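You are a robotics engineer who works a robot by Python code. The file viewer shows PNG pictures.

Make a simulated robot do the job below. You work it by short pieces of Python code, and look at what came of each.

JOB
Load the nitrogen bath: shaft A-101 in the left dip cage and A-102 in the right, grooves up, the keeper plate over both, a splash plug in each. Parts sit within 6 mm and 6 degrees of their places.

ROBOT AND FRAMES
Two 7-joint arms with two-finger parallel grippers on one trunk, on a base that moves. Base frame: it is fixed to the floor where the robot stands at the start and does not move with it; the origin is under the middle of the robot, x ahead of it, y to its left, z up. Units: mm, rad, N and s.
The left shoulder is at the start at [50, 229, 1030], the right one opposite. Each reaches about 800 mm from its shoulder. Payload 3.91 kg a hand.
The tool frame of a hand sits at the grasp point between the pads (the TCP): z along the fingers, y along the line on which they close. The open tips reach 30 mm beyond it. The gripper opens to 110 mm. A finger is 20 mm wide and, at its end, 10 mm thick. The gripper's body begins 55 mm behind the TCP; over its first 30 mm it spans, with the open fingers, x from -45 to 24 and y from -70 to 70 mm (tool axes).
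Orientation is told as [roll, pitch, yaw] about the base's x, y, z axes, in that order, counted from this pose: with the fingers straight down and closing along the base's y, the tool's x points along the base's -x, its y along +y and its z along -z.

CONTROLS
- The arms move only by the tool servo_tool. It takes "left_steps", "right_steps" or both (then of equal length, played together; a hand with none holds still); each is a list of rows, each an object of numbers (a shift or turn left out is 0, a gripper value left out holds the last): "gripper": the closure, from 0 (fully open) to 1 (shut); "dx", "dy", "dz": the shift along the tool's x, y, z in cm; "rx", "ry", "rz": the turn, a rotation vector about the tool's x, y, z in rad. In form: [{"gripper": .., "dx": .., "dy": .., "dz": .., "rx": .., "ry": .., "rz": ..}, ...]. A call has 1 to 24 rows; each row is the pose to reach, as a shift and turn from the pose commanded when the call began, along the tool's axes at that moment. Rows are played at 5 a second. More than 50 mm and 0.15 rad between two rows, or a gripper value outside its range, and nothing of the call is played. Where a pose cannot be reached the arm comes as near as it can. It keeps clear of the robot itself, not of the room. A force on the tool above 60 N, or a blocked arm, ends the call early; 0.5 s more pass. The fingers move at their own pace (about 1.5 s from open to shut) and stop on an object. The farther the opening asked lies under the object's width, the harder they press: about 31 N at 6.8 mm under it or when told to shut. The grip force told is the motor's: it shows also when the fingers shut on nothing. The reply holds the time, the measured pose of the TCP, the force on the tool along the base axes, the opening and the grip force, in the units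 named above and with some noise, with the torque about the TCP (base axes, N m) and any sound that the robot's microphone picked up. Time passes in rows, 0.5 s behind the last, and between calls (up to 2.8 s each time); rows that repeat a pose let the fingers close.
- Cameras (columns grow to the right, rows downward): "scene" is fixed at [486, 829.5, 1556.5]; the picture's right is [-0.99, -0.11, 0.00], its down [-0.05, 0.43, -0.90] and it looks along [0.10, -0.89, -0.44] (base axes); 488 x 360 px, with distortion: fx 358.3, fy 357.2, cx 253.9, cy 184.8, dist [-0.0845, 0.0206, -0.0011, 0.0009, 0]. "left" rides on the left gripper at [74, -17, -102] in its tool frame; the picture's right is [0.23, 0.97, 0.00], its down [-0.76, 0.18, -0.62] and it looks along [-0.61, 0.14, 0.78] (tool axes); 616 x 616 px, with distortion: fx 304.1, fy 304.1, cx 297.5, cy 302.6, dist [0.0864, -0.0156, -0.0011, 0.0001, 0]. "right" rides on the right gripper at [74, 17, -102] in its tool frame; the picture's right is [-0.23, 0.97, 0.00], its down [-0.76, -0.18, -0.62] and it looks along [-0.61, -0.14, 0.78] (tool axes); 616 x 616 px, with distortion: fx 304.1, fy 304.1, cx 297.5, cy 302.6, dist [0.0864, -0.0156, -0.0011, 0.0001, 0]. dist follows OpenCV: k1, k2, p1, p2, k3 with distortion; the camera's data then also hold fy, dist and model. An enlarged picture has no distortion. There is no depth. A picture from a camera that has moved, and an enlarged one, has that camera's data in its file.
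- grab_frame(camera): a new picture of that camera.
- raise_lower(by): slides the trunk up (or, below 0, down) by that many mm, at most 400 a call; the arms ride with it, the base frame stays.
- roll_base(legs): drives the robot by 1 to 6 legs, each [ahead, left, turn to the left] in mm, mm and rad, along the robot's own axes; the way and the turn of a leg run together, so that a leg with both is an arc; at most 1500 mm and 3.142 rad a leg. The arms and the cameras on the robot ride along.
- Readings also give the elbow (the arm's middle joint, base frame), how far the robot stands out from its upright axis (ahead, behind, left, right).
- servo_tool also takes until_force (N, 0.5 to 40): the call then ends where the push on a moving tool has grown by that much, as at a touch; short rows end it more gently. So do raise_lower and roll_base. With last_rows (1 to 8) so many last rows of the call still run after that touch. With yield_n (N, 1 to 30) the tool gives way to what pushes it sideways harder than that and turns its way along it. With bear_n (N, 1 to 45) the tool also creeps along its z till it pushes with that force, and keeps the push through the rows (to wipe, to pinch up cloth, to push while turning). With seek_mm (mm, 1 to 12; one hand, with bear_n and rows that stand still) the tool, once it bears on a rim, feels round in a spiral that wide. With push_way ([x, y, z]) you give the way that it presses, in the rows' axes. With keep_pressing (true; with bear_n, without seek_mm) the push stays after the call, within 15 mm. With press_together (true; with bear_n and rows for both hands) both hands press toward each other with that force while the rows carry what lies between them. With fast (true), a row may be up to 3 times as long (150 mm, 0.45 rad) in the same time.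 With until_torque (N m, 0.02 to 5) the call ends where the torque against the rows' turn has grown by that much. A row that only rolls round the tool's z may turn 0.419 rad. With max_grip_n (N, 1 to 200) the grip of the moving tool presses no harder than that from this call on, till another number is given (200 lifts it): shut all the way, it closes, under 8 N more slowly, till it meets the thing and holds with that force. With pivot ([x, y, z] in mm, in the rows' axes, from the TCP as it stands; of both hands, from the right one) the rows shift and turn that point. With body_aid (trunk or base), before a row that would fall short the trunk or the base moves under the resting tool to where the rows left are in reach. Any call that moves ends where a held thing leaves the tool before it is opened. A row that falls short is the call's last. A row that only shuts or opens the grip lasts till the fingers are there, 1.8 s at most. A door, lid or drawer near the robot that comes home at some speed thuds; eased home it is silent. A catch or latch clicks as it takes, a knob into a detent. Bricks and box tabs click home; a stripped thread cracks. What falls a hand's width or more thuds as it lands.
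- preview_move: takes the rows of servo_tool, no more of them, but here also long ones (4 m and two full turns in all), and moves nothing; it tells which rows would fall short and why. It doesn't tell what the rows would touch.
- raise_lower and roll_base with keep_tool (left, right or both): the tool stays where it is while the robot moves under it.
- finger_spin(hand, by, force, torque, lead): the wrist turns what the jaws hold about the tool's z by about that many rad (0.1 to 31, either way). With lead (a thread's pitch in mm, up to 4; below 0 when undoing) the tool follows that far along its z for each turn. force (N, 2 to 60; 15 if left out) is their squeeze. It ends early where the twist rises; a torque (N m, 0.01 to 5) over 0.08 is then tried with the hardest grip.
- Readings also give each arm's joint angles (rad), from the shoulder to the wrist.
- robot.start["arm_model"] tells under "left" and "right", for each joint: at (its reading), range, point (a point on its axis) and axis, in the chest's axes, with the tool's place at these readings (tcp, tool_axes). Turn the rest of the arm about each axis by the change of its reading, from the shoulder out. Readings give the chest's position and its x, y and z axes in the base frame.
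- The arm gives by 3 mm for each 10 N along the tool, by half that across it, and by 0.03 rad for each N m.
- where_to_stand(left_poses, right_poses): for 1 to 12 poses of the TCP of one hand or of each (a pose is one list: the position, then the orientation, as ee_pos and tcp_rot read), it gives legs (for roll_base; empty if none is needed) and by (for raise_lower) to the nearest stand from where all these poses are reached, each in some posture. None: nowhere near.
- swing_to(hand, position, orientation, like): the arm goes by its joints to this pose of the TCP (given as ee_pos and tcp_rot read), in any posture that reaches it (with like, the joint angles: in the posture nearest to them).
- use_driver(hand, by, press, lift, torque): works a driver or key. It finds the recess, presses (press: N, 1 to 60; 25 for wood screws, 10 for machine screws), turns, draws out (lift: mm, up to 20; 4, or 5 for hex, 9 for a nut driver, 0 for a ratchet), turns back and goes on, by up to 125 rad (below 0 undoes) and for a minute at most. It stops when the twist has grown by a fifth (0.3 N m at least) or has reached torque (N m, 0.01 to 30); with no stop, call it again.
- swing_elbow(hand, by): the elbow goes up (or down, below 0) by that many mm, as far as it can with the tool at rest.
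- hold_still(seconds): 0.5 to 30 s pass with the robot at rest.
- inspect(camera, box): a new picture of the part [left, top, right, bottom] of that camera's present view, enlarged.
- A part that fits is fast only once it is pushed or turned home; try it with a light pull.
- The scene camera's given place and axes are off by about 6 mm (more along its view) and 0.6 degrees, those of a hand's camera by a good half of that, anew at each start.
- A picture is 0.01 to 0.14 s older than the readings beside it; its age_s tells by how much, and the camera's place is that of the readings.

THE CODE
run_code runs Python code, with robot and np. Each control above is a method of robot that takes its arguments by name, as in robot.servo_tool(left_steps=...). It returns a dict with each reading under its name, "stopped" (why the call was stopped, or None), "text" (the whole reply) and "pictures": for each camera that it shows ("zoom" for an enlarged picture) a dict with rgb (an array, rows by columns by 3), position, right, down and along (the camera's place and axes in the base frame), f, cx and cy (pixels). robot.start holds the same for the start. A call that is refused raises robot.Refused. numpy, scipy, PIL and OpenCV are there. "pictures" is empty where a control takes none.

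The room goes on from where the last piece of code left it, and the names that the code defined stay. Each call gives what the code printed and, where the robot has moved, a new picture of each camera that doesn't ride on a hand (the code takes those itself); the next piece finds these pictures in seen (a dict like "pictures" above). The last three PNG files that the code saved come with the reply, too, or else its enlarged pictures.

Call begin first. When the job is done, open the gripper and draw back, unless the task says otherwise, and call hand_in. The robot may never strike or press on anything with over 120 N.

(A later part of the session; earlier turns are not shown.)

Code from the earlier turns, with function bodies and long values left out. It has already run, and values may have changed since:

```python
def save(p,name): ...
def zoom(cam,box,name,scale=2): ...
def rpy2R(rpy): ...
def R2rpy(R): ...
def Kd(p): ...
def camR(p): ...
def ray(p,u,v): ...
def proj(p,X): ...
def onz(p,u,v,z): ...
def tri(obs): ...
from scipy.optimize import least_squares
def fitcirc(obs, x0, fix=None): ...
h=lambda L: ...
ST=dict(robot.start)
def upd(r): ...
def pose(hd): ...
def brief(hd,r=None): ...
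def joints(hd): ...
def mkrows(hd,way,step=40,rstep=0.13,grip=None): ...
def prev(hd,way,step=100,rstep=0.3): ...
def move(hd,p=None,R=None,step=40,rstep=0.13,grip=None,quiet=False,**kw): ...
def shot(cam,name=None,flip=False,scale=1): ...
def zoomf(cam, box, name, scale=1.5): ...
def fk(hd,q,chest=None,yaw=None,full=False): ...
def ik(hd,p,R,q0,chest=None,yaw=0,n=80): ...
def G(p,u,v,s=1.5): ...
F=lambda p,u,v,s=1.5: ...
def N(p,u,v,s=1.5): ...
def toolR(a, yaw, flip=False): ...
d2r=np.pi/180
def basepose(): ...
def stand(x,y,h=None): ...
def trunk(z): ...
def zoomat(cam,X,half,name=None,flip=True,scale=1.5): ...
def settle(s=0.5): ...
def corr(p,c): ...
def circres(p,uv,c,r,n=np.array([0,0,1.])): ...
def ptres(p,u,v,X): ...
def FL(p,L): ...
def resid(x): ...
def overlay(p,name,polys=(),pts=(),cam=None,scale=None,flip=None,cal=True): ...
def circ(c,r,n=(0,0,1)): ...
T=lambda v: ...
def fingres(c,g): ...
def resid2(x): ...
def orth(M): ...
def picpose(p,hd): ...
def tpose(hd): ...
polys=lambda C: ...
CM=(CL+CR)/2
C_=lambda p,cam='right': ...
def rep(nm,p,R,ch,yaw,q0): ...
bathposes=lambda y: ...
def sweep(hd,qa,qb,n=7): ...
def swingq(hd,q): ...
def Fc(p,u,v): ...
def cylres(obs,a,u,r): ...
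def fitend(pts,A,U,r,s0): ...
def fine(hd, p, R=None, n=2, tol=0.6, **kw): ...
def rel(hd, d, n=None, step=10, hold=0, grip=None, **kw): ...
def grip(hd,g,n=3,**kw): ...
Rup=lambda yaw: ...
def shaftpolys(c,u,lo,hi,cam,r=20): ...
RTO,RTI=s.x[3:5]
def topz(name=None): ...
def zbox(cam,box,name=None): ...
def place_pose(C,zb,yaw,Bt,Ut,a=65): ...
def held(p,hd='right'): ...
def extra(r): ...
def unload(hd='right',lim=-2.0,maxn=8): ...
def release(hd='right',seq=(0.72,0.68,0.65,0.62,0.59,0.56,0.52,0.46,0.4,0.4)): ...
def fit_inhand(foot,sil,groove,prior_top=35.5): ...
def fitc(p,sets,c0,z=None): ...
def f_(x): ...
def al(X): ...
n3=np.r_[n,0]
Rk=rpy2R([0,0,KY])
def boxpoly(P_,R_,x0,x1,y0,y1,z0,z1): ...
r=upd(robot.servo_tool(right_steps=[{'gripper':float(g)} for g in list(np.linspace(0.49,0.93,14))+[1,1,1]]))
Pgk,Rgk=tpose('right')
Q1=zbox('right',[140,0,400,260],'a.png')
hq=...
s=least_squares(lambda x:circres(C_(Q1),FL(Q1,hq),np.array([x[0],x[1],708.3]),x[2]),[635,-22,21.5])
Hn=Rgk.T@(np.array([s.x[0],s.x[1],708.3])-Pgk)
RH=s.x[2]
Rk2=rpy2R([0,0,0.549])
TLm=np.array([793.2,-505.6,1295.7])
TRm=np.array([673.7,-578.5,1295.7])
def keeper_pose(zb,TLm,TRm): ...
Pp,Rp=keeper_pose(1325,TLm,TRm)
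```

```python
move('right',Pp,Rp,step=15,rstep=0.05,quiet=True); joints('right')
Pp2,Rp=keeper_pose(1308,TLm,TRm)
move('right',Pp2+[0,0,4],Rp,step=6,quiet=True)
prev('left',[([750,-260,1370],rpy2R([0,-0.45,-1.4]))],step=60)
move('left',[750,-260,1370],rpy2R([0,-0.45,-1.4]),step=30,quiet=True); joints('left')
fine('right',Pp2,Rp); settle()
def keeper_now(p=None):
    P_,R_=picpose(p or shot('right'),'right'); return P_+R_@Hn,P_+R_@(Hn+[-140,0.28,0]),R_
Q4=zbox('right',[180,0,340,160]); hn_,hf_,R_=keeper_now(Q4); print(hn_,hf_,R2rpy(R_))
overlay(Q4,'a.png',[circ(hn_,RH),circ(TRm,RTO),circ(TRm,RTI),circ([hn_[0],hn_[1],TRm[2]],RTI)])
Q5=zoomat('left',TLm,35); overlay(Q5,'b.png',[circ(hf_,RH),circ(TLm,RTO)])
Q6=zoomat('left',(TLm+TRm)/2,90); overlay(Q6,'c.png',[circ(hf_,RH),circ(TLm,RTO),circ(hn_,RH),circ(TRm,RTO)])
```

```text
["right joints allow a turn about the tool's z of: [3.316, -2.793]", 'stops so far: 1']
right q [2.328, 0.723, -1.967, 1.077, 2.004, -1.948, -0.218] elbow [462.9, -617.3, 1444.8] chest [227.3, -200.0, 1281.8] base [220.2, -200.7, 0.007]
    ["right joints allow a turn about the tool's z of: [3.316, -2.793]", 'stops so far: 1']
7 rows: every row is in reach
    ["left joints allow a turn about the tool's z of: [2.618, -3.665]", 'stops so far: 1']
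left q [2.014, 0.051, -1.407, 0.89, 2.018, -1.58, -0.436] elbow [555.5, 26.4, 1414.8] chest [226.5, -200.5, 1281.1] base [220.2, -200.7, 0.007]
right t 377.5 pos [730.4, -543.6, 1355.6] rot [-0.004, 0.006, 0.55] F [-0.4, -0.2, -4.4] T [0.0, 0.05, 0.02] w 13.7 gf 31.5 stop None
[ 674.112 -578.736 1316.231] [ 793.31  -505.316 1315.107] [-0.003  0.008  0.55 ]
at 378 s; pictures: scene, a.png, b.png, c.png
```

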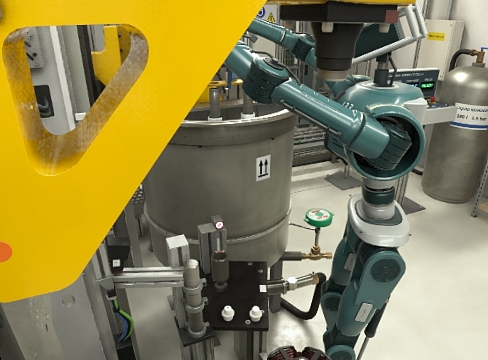

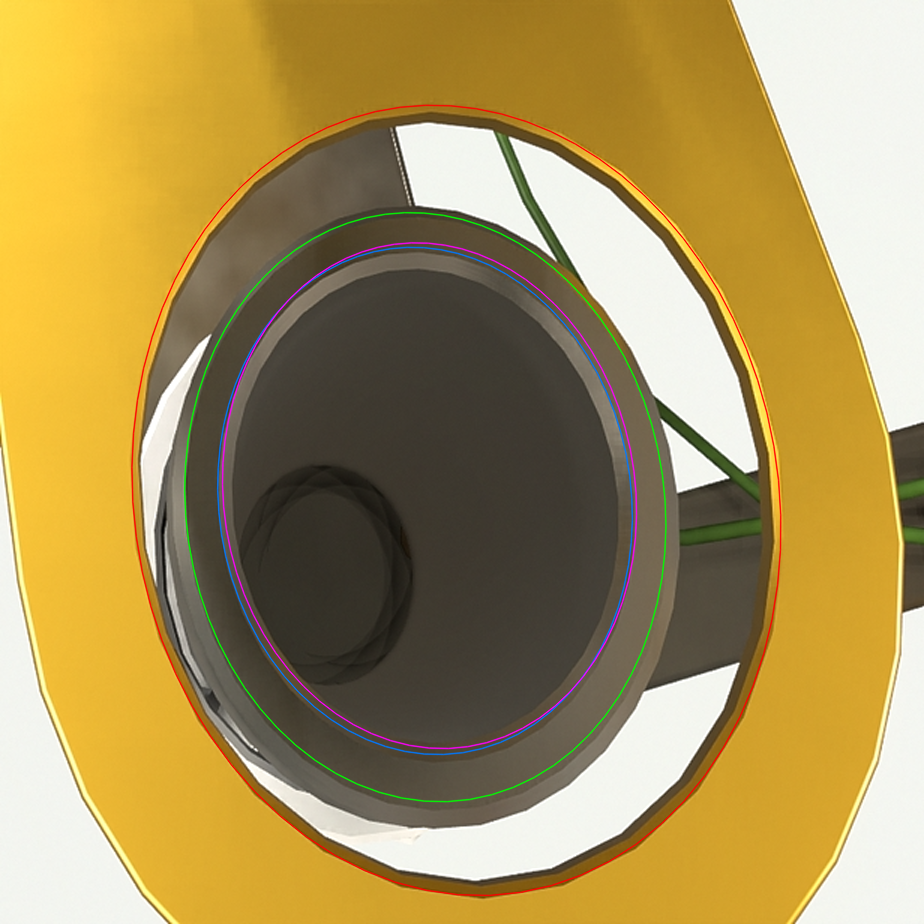

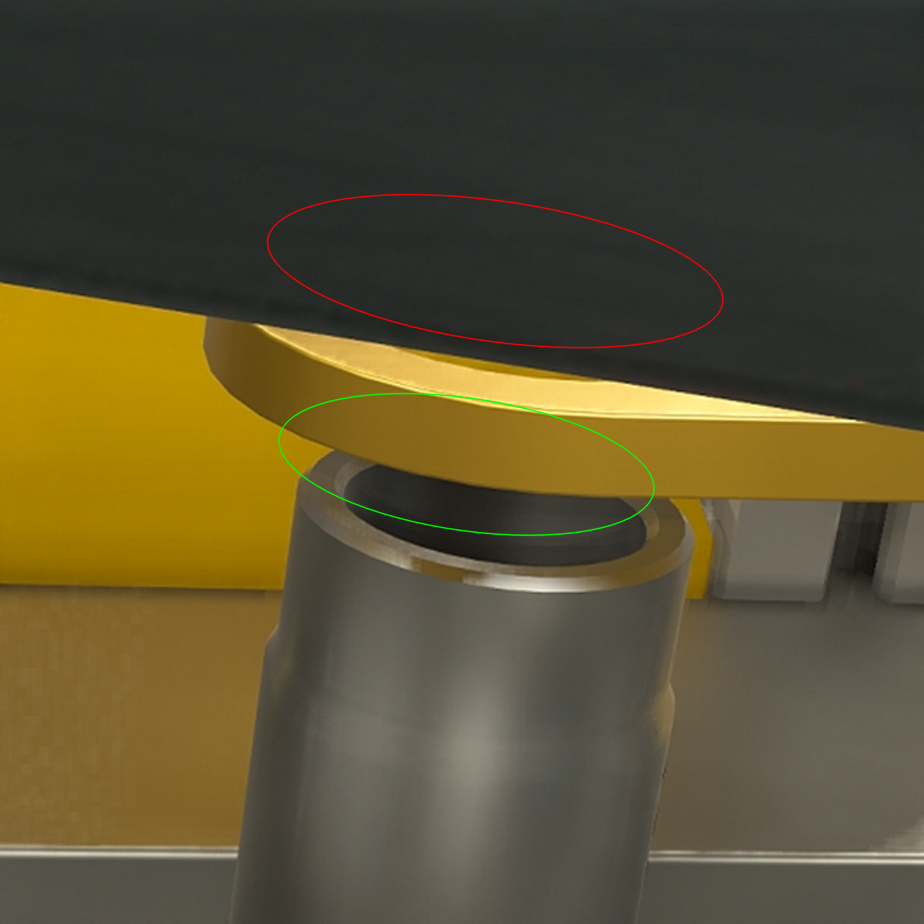

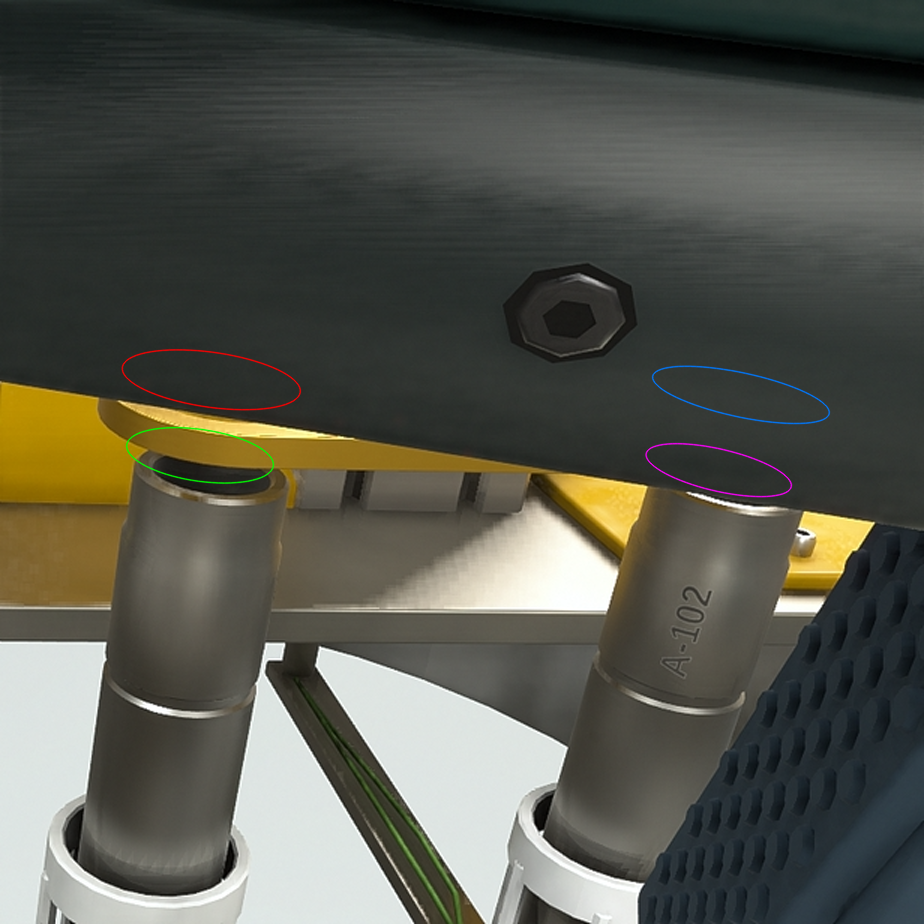

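```python
prev('left',[([760,-310,1420],rpy2R([0,-0.6,-1.4]))],step=60)
move('left',[760,-310,1420],rpy2R([0,-0.6,-1.4]),step=20,quiet=True); joints('left')
dl=np.array([np.cos(0.549),np.sin(0.549),0]); nl=np.array([-dl[1],dl[0],0])
def nudge(hd,d,w=(0,0,0),n=2,hold=2,pivot=None,**kw):
    P_,R_=pose(hd); d=R_.T@np.array(d,float); w=R_.T@np.array(w,float)
    rows=[dict(dx=float(d[0]*i/n/10),dy=float(d[1]*i/n/10),dz=float(d[2]*i/n/10),rx=float(w[0]*i/n),ry=float(w[1]*i/n),rz=float(w[2]*i/n)) for i in list(range(1,n+1))+[n]*hold]
    if pivot is not None: kw['pivot']=[float(v) for v in pivot]
    r=upd(robot.servo_tool(**{hd+'_steps':rows},**kw)); brief(hd)
    if extra(r): print('   ',extra(r))
    return r
nudge('right',-0.6*dl+[0,0,-8],w=-0.006*nl+0.003*dl,n=4,pivot=Hn,until_force=3); settle()
Q4=zbox('right',[180,0,340,160]); hn_,hf_,R_=keeper_now(Q4); print(hn_,hf_,R2rpy(R_))
overlay(Q4,'a.png',[circ(hn_,RH),circ([hn_[0],hn_[1],TRm[2]],RTO),circ([hn_[0],hn_[1],TRm[2]],RTI)])
Q5=zoomat('left',TLm,35,'b.png')
Q6=zoomat('left',(TLm+TRm)/2,100); overlay(Q6,'c.png',[circ(hf_,RH),circ(TLm,RTO),circ(hn_,RH),circ(TRm,RTO)])
```

```text
2 rows: every row is in reach
    ["left joints allow a turn about the tool's z of: [2.443, -3.665]", 'stops so far: 1']
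left q [2.065, -0.162, -1.312, 0.517, 2.035, -1.573, -0.552] elbow [539.9, -34.3, 1430.5] chest [227.1, -200.2, 1281.3] base [220.2, -200.7, 0.007]
right t 380.6 pos [729.1, -545.6, 1349.6] rot [0.001, -0.005, 0.55] F [0.2, -0.3, -4.2] T [-0.05, 0.0, -0.01] w 13.7 gf 31.1 stop None
[ 672.153 -580.736 1309.275] [ 791.355 -507.314 1309.732] [-0.    -0.003  0.55 ]
at 381 s; pictures: scene, a.png, b.png, c.png
```

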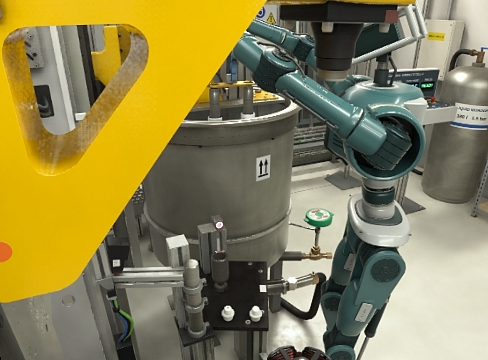

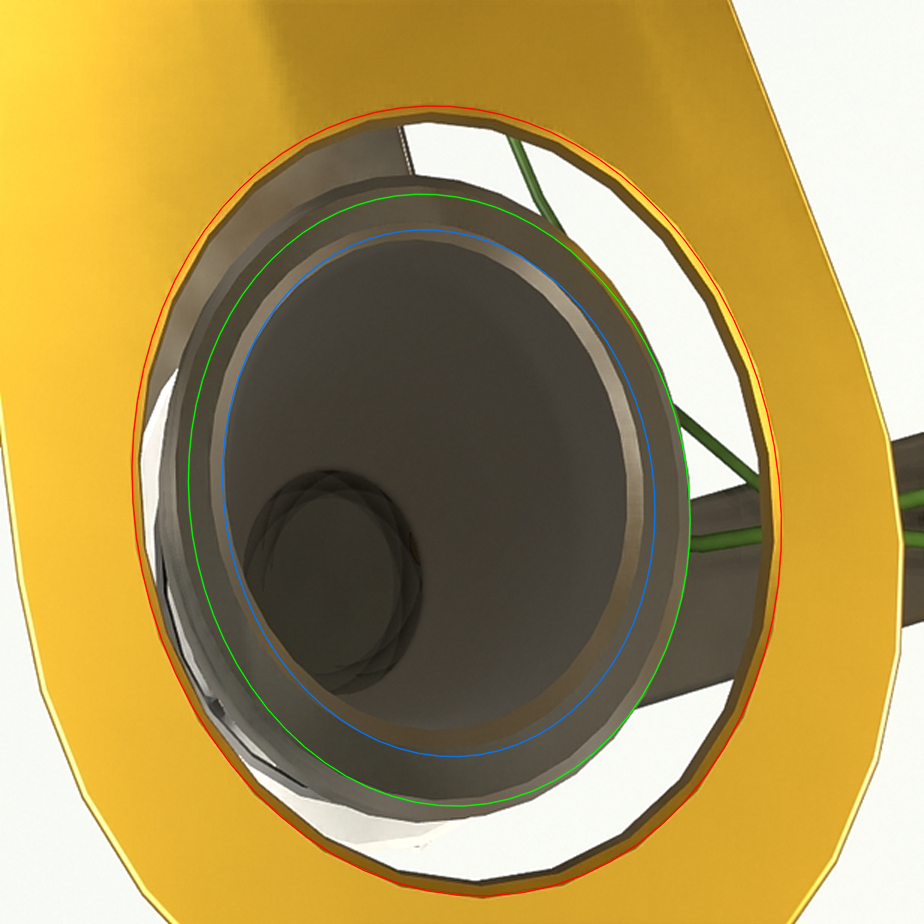

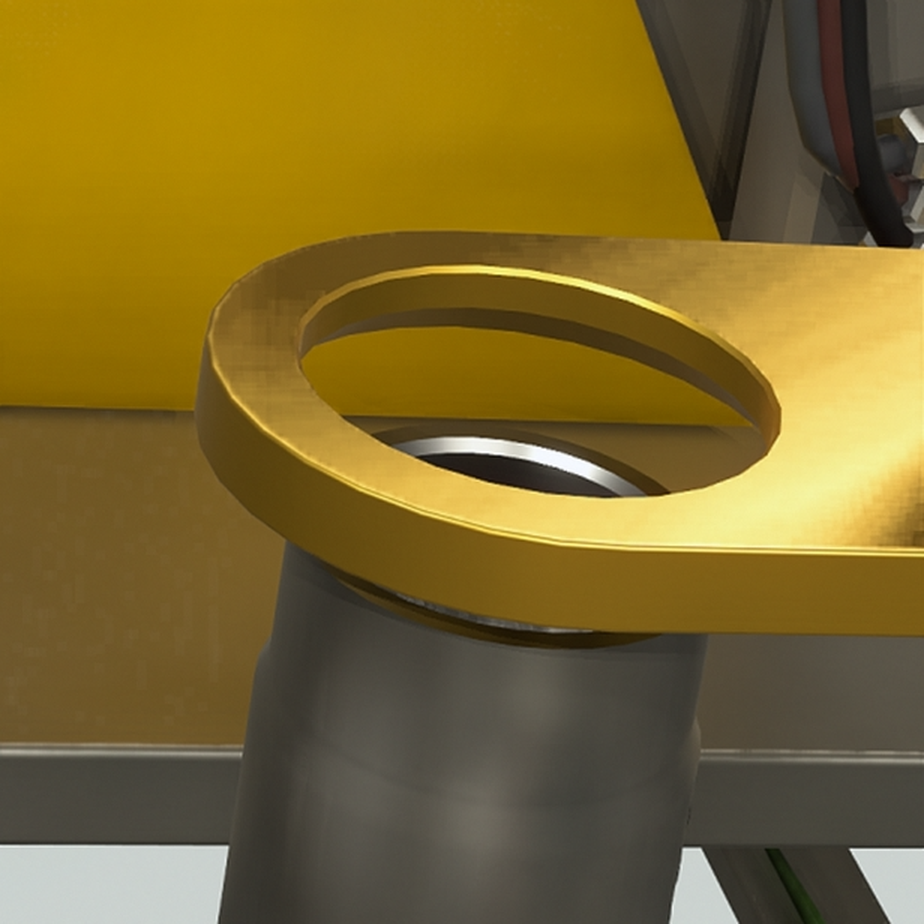

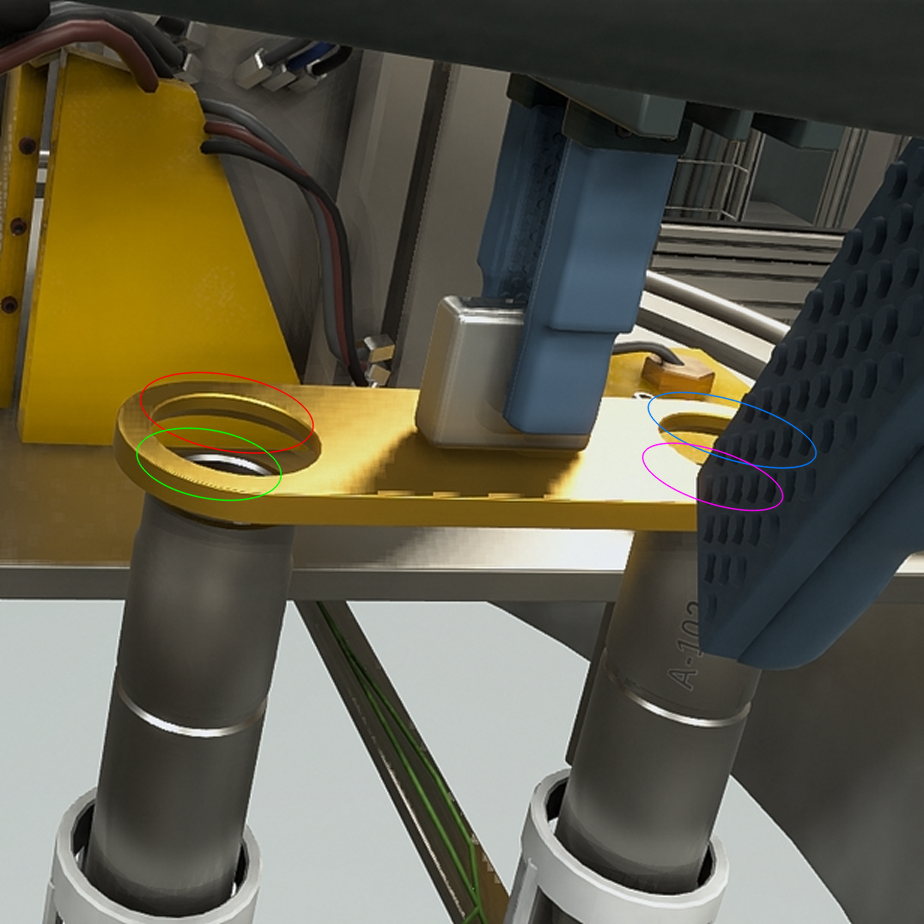

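```python
nudge('right',0.8*nl+0.3*dl+[0,0,-1],n=2)
rel('right',[0,0,-14],step=1.0,until_force=3,hold=2); settle(); brief('right')
Q4=zbox('right',[180,0,340,160]); hn_,hf_,R_=keeper_now(Q4); print(hn_,hf_,R2rpy(R_))
overlay(Q4,'a.png',[circ(hn_,RH),circ([hn_[0],hn_[1],TRm[2]],RTO),circ([hn_[0],hn_[1],TRm[2]],RTI)])
Q5=zoomat('left',TLm,35,'b.png')
```

```text
right t 382.0 pos [728.1, -544.0, 1348.2] rot [0.001, -0.003, 0.55] F [-0.1, -0.8, -4.2] T [0.03, 0.03, -0.01] w 13.7 gf 30.7 stop None
right t 385.6 pos [728.0, -543.4, 1334.5] rot [-0.002, -0.003, 0.549] F [0.7, -1.4, -3.9] T [-0.06, -0.02, -0.06] w 13.7 gf 30.8 stop None
right t 386.1 pos [728.0, -543.4, 1334.5] rot [-0.002, -0.003, 0.549] F [0.4, -1.1, -3.5] T [-0.04, -0.02, -0.05] w 13.7 gf 30.8 stop None
[ 672.724 -577.372 1296.091] [ 792.11  -504.25  1296.769] [-0.    -0.005  0.548]
at 386 s; pictures: scene, a.png, b.png
```

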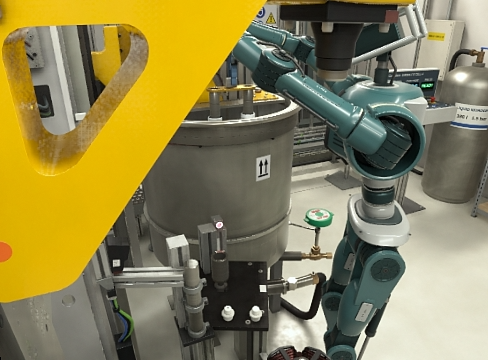

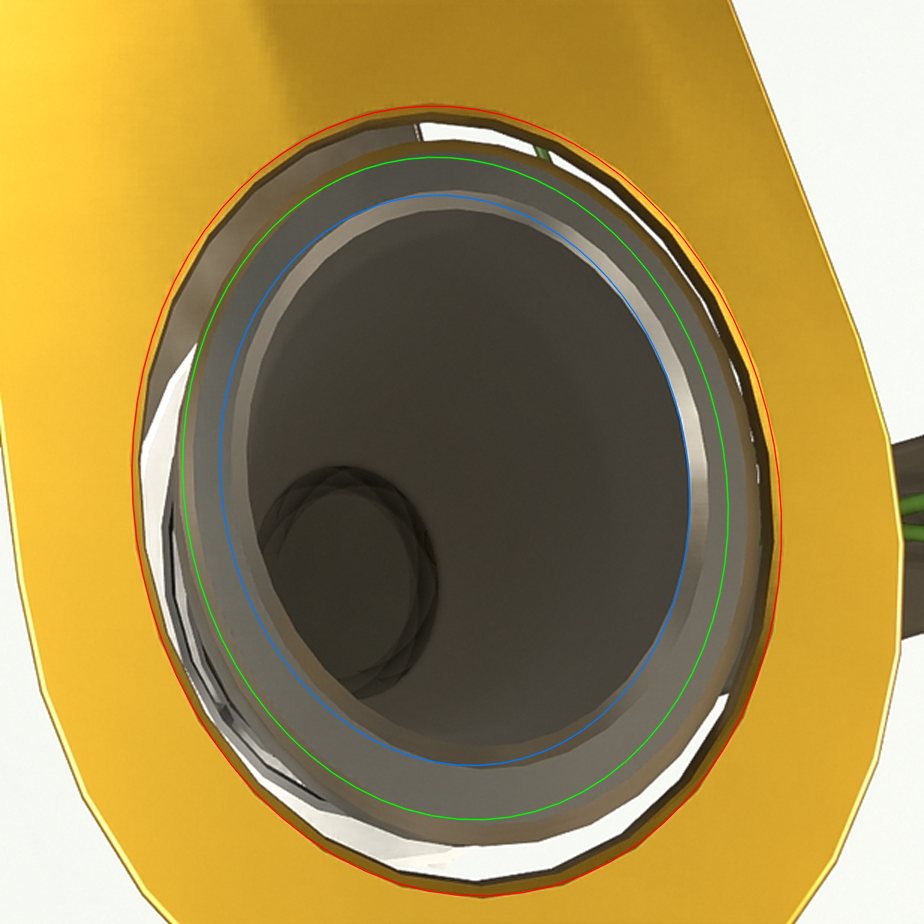

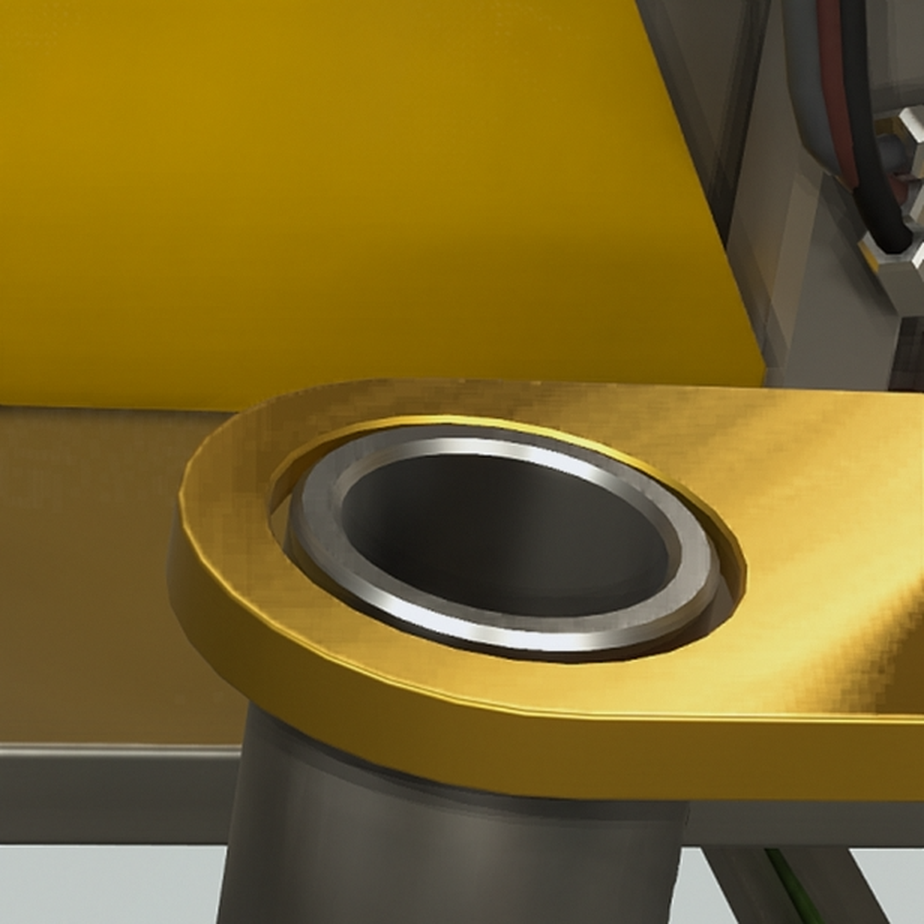

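```python
nudge('right',-1.0*nl+0.2*dl+[0,0,-1],w=[0,0,-0.002],n=2)
rel('right',[0,0,-20],step=1.0,until_force=4,hold=2); settle(); brief('right')
Q4=zbox('right',[180,0,340,160]); hn_,hf_,R_=keeper_now(Q4); print(hn_,hf_,R2rpy(R_))
overlay(Q4,'a.png')
Q5=zoomat('left',TLm-[0,0,15],35,'b.png')
```

```text
right t 387.0 pos [729.3, -544.7, 1332.7] rot [0.0, -0.003, 0.549] F [-0.4, 0.7, -4.9] T [-0.01, 0.05, -0.03] w 13.7 gf 31.4 stop None
right t 391.6 pos [729.9, -544.5, 1313.0] rot [0.003, -0.004, 0.547] F [-0.8, 0.0, -4.6] T [0.05, 0.04, -0.04] w 13.7 gf 31.3 stop None
right t 392.1 pos [730.0, -544.5, 1313.1] rot [0.001, -0.004, 0.55] F [-1.2, 0.4, -4.6] T [-0.02, 0.02, -0.03] w 13.7 gf 31.4 stop None
[ 673.818 -579.234 1273.544] [ 793.121 -505.976 1274.016] [ 0.002 -0.003  0.549]
at 392 s; pictures: scene, a.png, b.png
```

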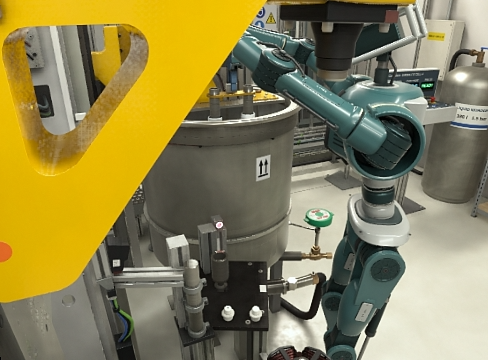

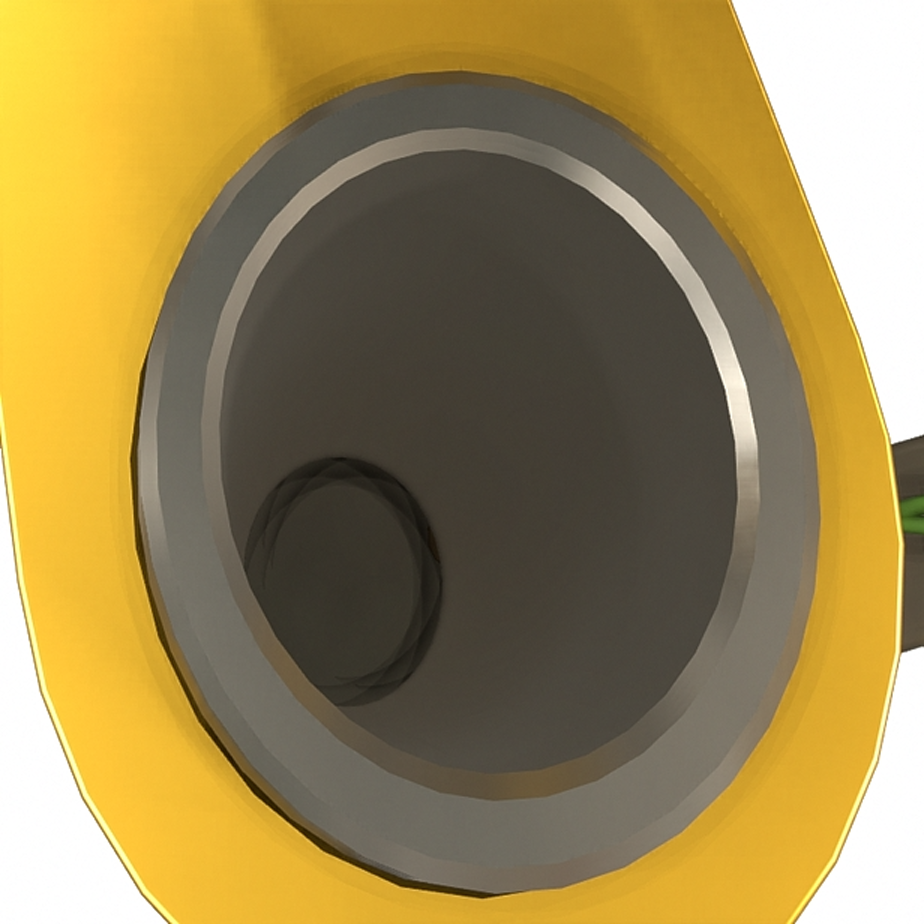

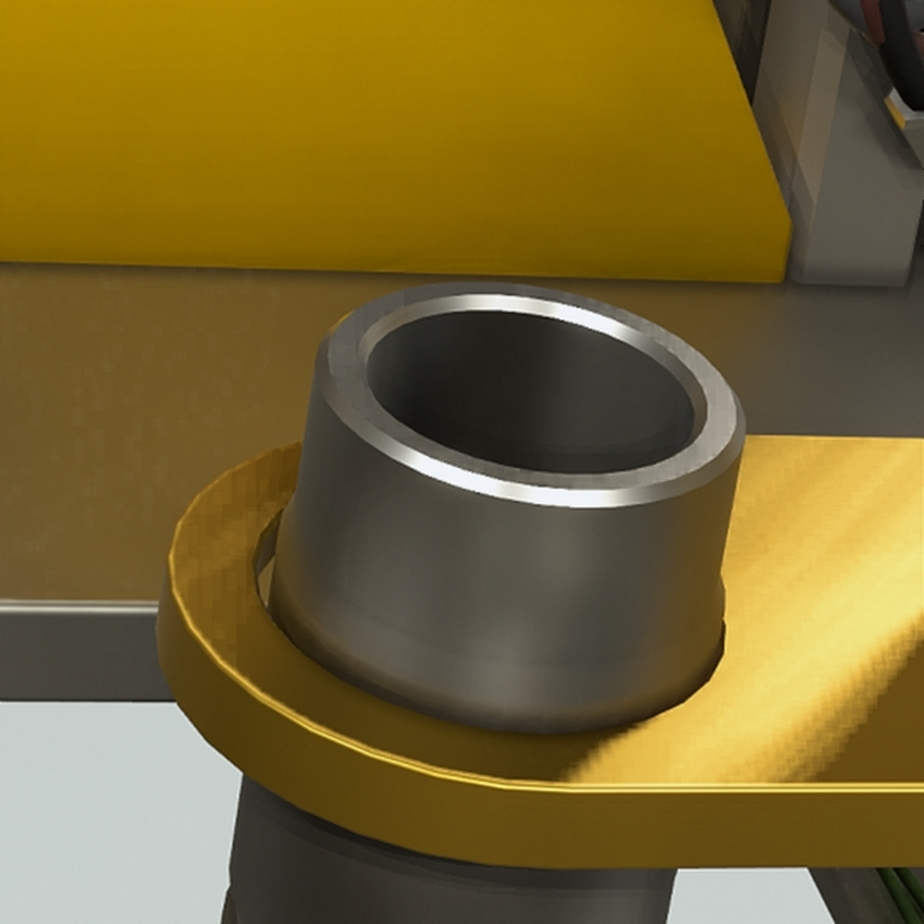

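```python
rel('right',-0.5*dl+[0,0,-35],step=2.0,until_force=5,hold=2)
if not ST['stopped']: rel('right',[0,0,-35],step=2.0,until_force=5,hold=2)
settle(); brief('right'); hn_,hf_,R_=keeper_now(); print(hn_,hf_,R2rpy(R_))
Q6=zoomat('left',CM+[0,0,50],100,'c.png')
```

```text
right t 396.6 pos [729.2, -545.4, 1278.7] rot [0.001, -0.004, 0.55] F [0.1, 0.0, -3.3] T [-0.01, 0.03, -0.03] w 13.7 gf 30.9 stop None
right t 400.8 pos [730.0, -545.4, 1243.3] rot [0.002, -0.003, 0.549] F [-0.7, 1.3, -4.3] T [0.04, 0.1, -0.08] w 13.7 gf 30.8 stop None
right t 401.3 pos [730.0, -545.4, 1243.3] rot [0.002, -0.003, 0.549] F [-1.4, 0.6, -4.1] T [0.03, 0.06, -0.08] w 13.7 gf 31.1 stop None
[ 674.232 -579.383 1202.862] [ 793.558 -506.164 1203.409] [ 0.001 -0.004  0.548]
at 401 s; pictures: scene, c.png
```

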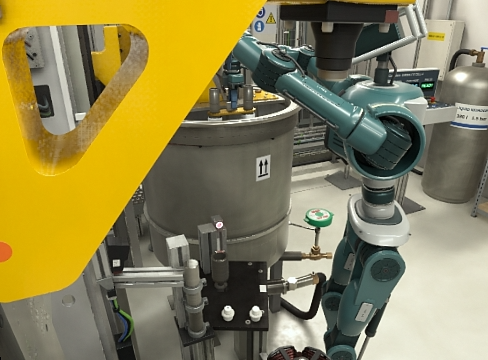

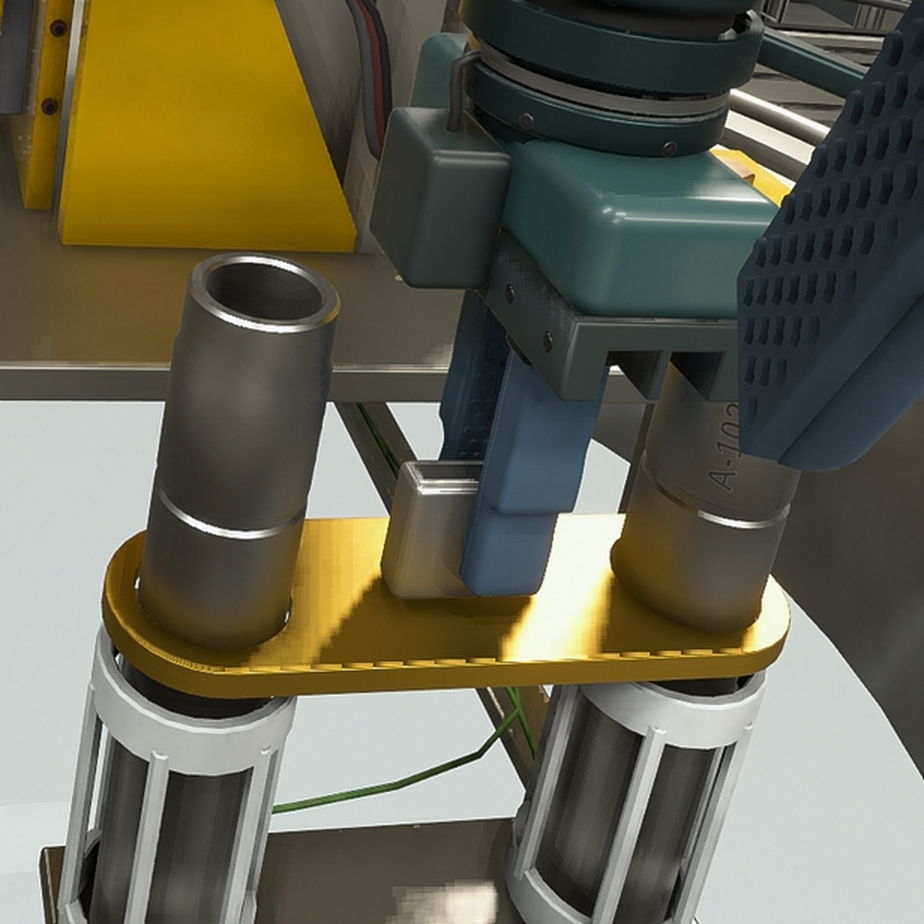

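```python
rel('right',[-0.4,0.4,-16],step=1.0,until_force=5); settle(); brief('right'); hn_,hf_,R_=keeper_now(); print(hn_,hf_,R2rpy(R_))
unload(lim=-0.8,maxn=4); hn_,hf_,R_=keeper_now(); print(hn_,hf_,R2rpy(R_))
Q6=zoomat('left',CM+[0,0,20],85,'c.png')
```

```text
right t 404.8 pos [729.6, -545.2, 1233.1] rot [-0.001, 0.0, 0.55] F [0.3, 0.3, -2.3] T [0.02, 0.13, 0.02] w 13.7 gf 31.2 stop stopped in row 15 (right hand): the force on the tool changed by as much as was asked; the commanded pose now lies on the row's line, as far along as the tool got
    ["stopped in row 15 (right hand): the force on the tool changed by as much as was asked; the commanded pose now lies on the row's line, as far along as the tool got"]
right t 405.3 pos [729.6, -545.2, 1233.1] rot [-0.001, 0.0, 0.55] F [-0.2, -0.4, -2.1] T [-0.01, 0.14, -0.02] w 13.7 gf 30.9 stop None
[ 673.712 -579.506 1194.67 ] [ 792.9   -506.062 1194.917] [-0.001 -0.002  0.55 ]
right t 406.3 pos [729.6, -545.2, 1233.1] rot [-0.001, 0.0, 0.55] F [-0.3, 1.2, -0.1] T [0.01, 0.18, 0.01] w 13.7 gf 30.9 stop None
[ 673.727 -579.528 1194.573] [ 792.9   -506.058 1194.818] [-0.001 -0.002  0.55 ]
at 406 s; pictures: scene, c.png
```

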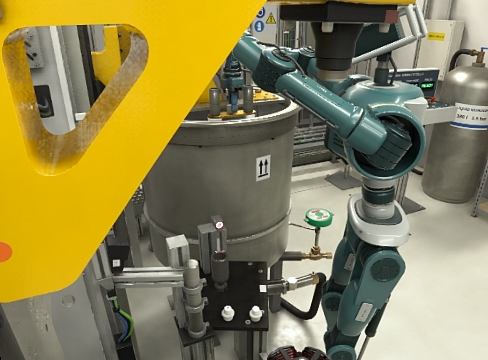

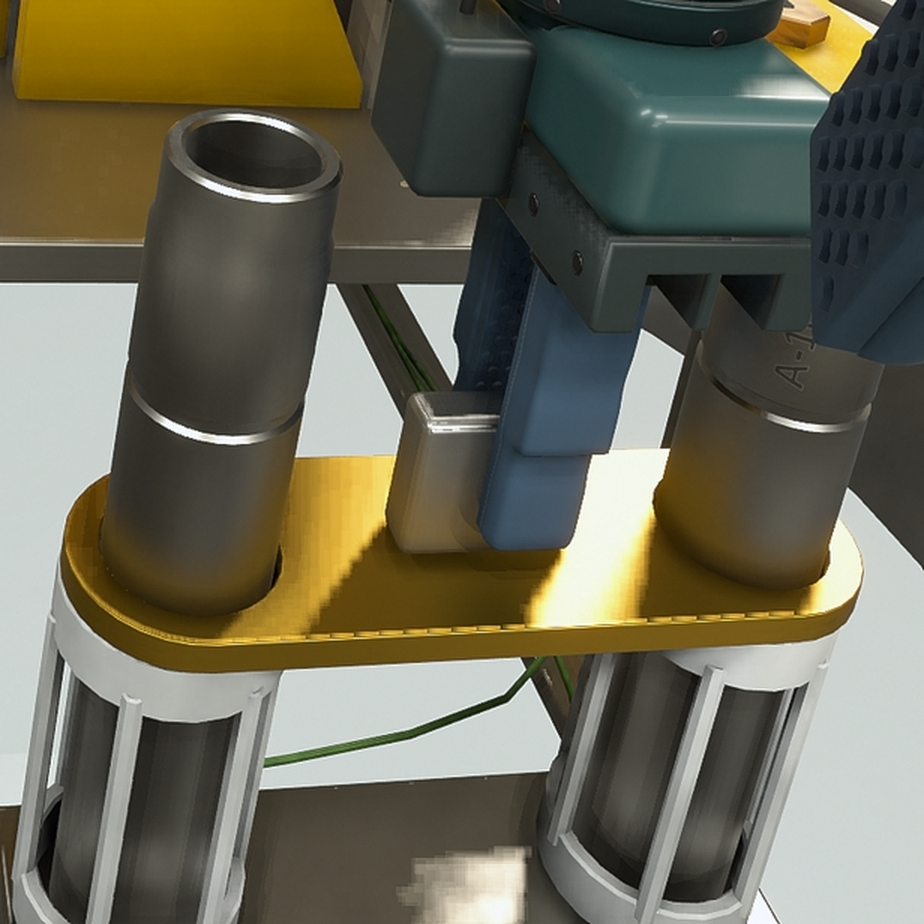

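```python
release(seq=(0.95,0.91,0.88,0.85,0.81,0.76,0.7,0.64,0.64))
rel('right',[0,0,50],step=5,until_force=5)
if not ST['stopped']: rel('right',[0,0,80],step=8,until_force=5,hold=2)
Q6=zoomat('left',CM+[0,0,20],85,'c.png')
z=zoomat('right',CM+[0,0,30],150,'a.png')
```

```text
right t 410.1 pos [730.0, -545.3, 1233.0] rot [0.0, -0.003, 0.548] F [0.0, -0.3, 1.2] T [-0.02, -0.03, -0.01] w 40.0 gf 0.0 stop None
[]
right t 412.8 pos [729.4, -544.5, 1281.6] rot [0.0, -0.005, 0.548] F [0.2, -0.2, 0.0] T [0.0, 0.01, 0.03] w 40.0 gf 0.0 stop None
right t 416.6 pos [728.5, -544.8, 1360.3] rot [0.0, -0.005, 0.548] F [0.3, -0.6, 0.2] T [0.01, -0.01, -0.01] w 40.0 gf 0.0 stop None
at 417 s; pictures: scene, c.png, a.png
```

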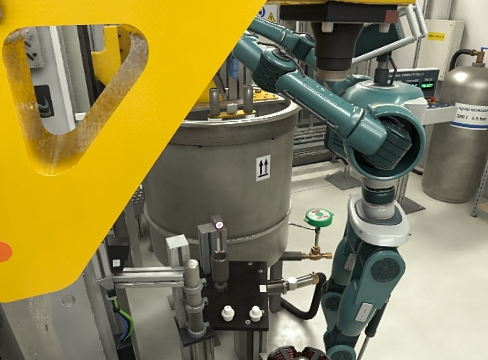

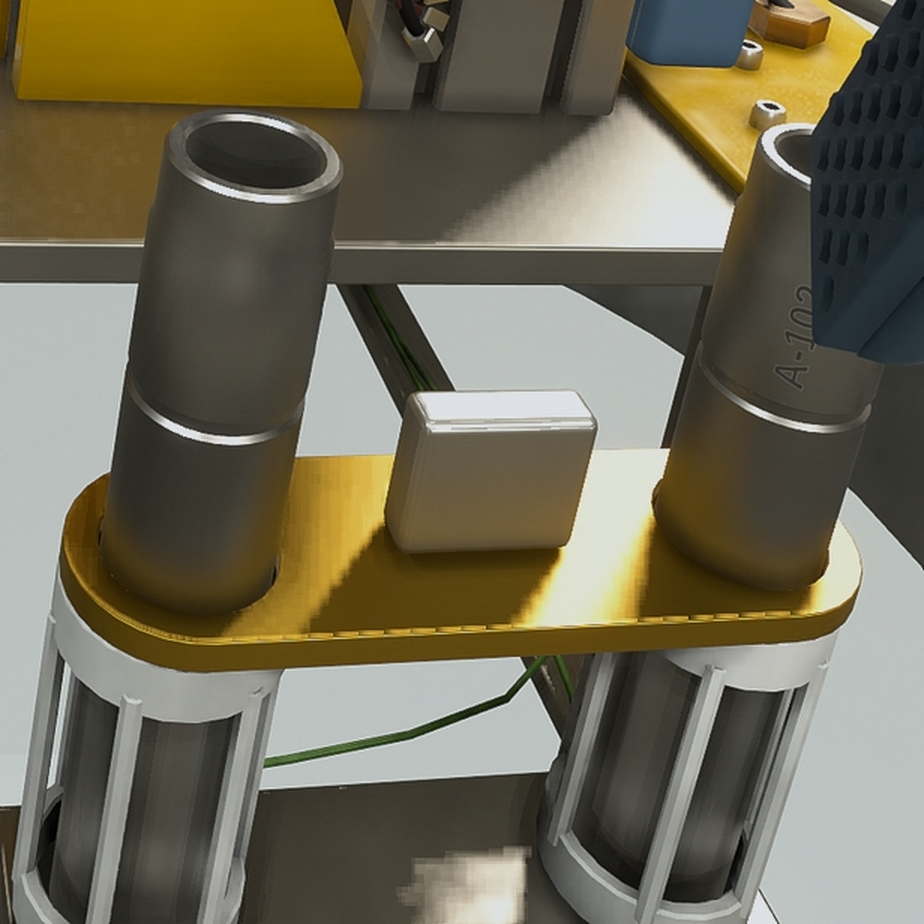

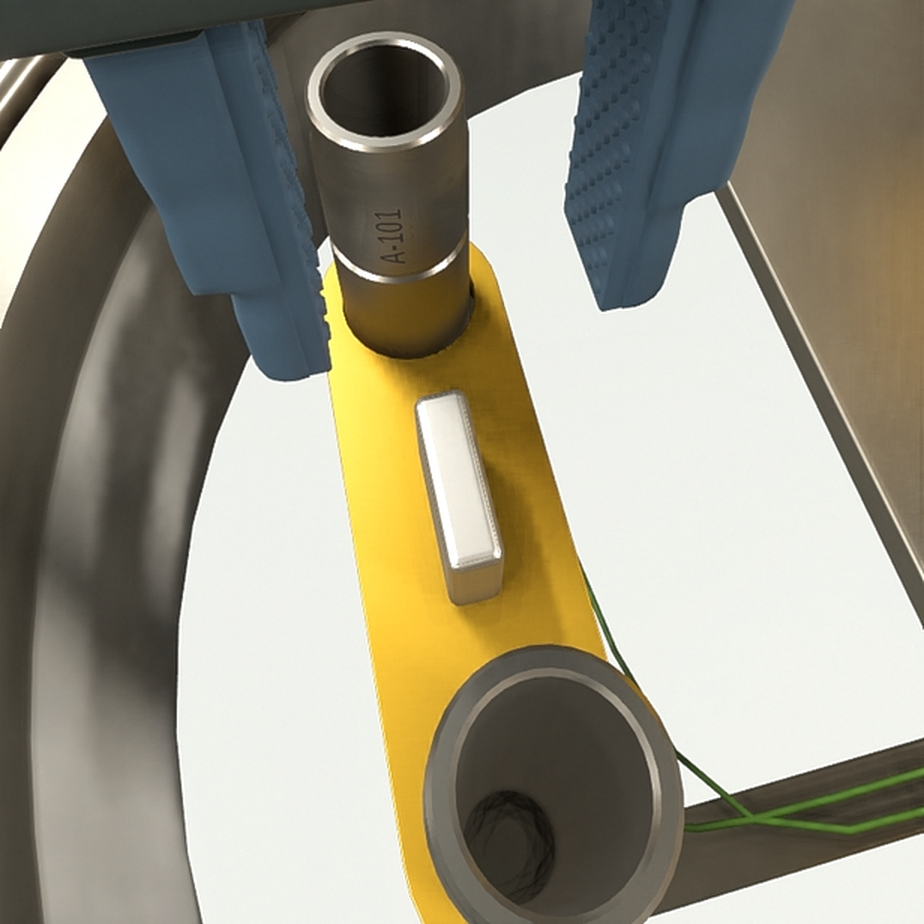

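```python
def park_left():
    bx,by,bh=basepose(); zc=ST['chest position'][2]
    move('left',[bx+430,by+100,zc+70],rpy2R([0,-0.5,-1.1]),quiet=True)
    move('left',[bx+300,by+258,zc+10],rpy2R([0,-0.4,-0.8]),quiet=True); joints('left')
def to_table():
    move('right',[670,-370,1385],rpy2R([0,-0.35,0.1]),quiet=True)
    stand(170,-30)
    move('right',[590,-80,1220],rpy2R([0,-0.35,0.2]),quiet=True)
    trunk(1080); joints('left'); joints('right')
park_left(); to_table()
Rpl=toolR(70*d2r,0.2)
move('right',[545,20,830],Rpl,step=25,grip=0.5,quiet=True); settle(); brief('right'); joints('right')
U1_=zoomat('right',[566,29,725],50,'a.png')
U2_=zoomat('right',[651,39,725],40,'b.png')
U3_=zoomat('left',[610,34,725],45,'c.png')
```

```text
["left joints allow a turn about the tool's z of: [3.142, -3.491]", 'stops so far: 1']
    ["left joints allow a turn about the tool's z of: [3.142, -2.793]", 'stops so far: 1']
left q [2.049, 1.396, -1.293, 2.306, 2.084, -1.649, 0.232] elbow [332.3, 331.2, 1323.3] chest [227.1, -200.4, 1283.2] base [220.3, -200.8, 0.007]
right t 422.3 pos [670.9, -369.1, 1388.0] rot [0.002, -0.35, 0.1] F [0.2, 0.6, -0.1] T [-0.01, -0.03, -0.03] w 40.0 gf 0.1 stop None
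   err mm 3.3 rad 0.002
    ["right joints allow a turn about the tool's z of: [2.443, -3.84]", 'stops so far: 1']
stand [169.8   -36.3     0.006] None []
right t 426.8 pos [591.9, -77.3, 1217.5] rot [-0.005, -0.35, 0.2] F [0.7, -0.3, -0.8] T [0.0, -0.01, 0.0] w 40.0 gf 0.0 stop None
   err mm 4.1 rad 0.005
    ["right joints allow a turn about the tool's z of: [2.269, -4.189]", 'stops so far: 1']
trunk [168.5, -35.3, 1080.1] []
left q [2.066, 1.391, -1.304, 2.3, 2.091, -1.653, 0.234] elbow [280.6, 499.7, 1120.0] chest [168.5, -35.3, 1080.1] base [173.0, -37.3, 0.009]
right q [2.285, 0.422, -1.957, 1.969, 1.813, -1.176, 1.255] elbow [446.6, -371.2, 1265.0] chest [168.5, -35.3, 1080.1] base [173.0, -37.3, 0.009]
    ["right joints allow a turn about the tool's z of: [1.222, -4.887]", 'stops so far: 1']
right t 432.6 pos [542.8, 20.3, 829.1] rot [0.005, -0.352, 0.2] F [0.0, 0.8, 0.1] T [0.0, 0.02, 0.04] w 54.7 gf 0.0 stop None
right q [1.957, -0.037, -2.138, 1.927, 1.36, -0.96, 1.838] elbow [509.9, -233.1, 1184.6] chest [168.4, -35.3, 1080.4] base [173.0, -37.3, 0.009]
at 433 s; pictures: scene, a.png, b.png, c.png
```

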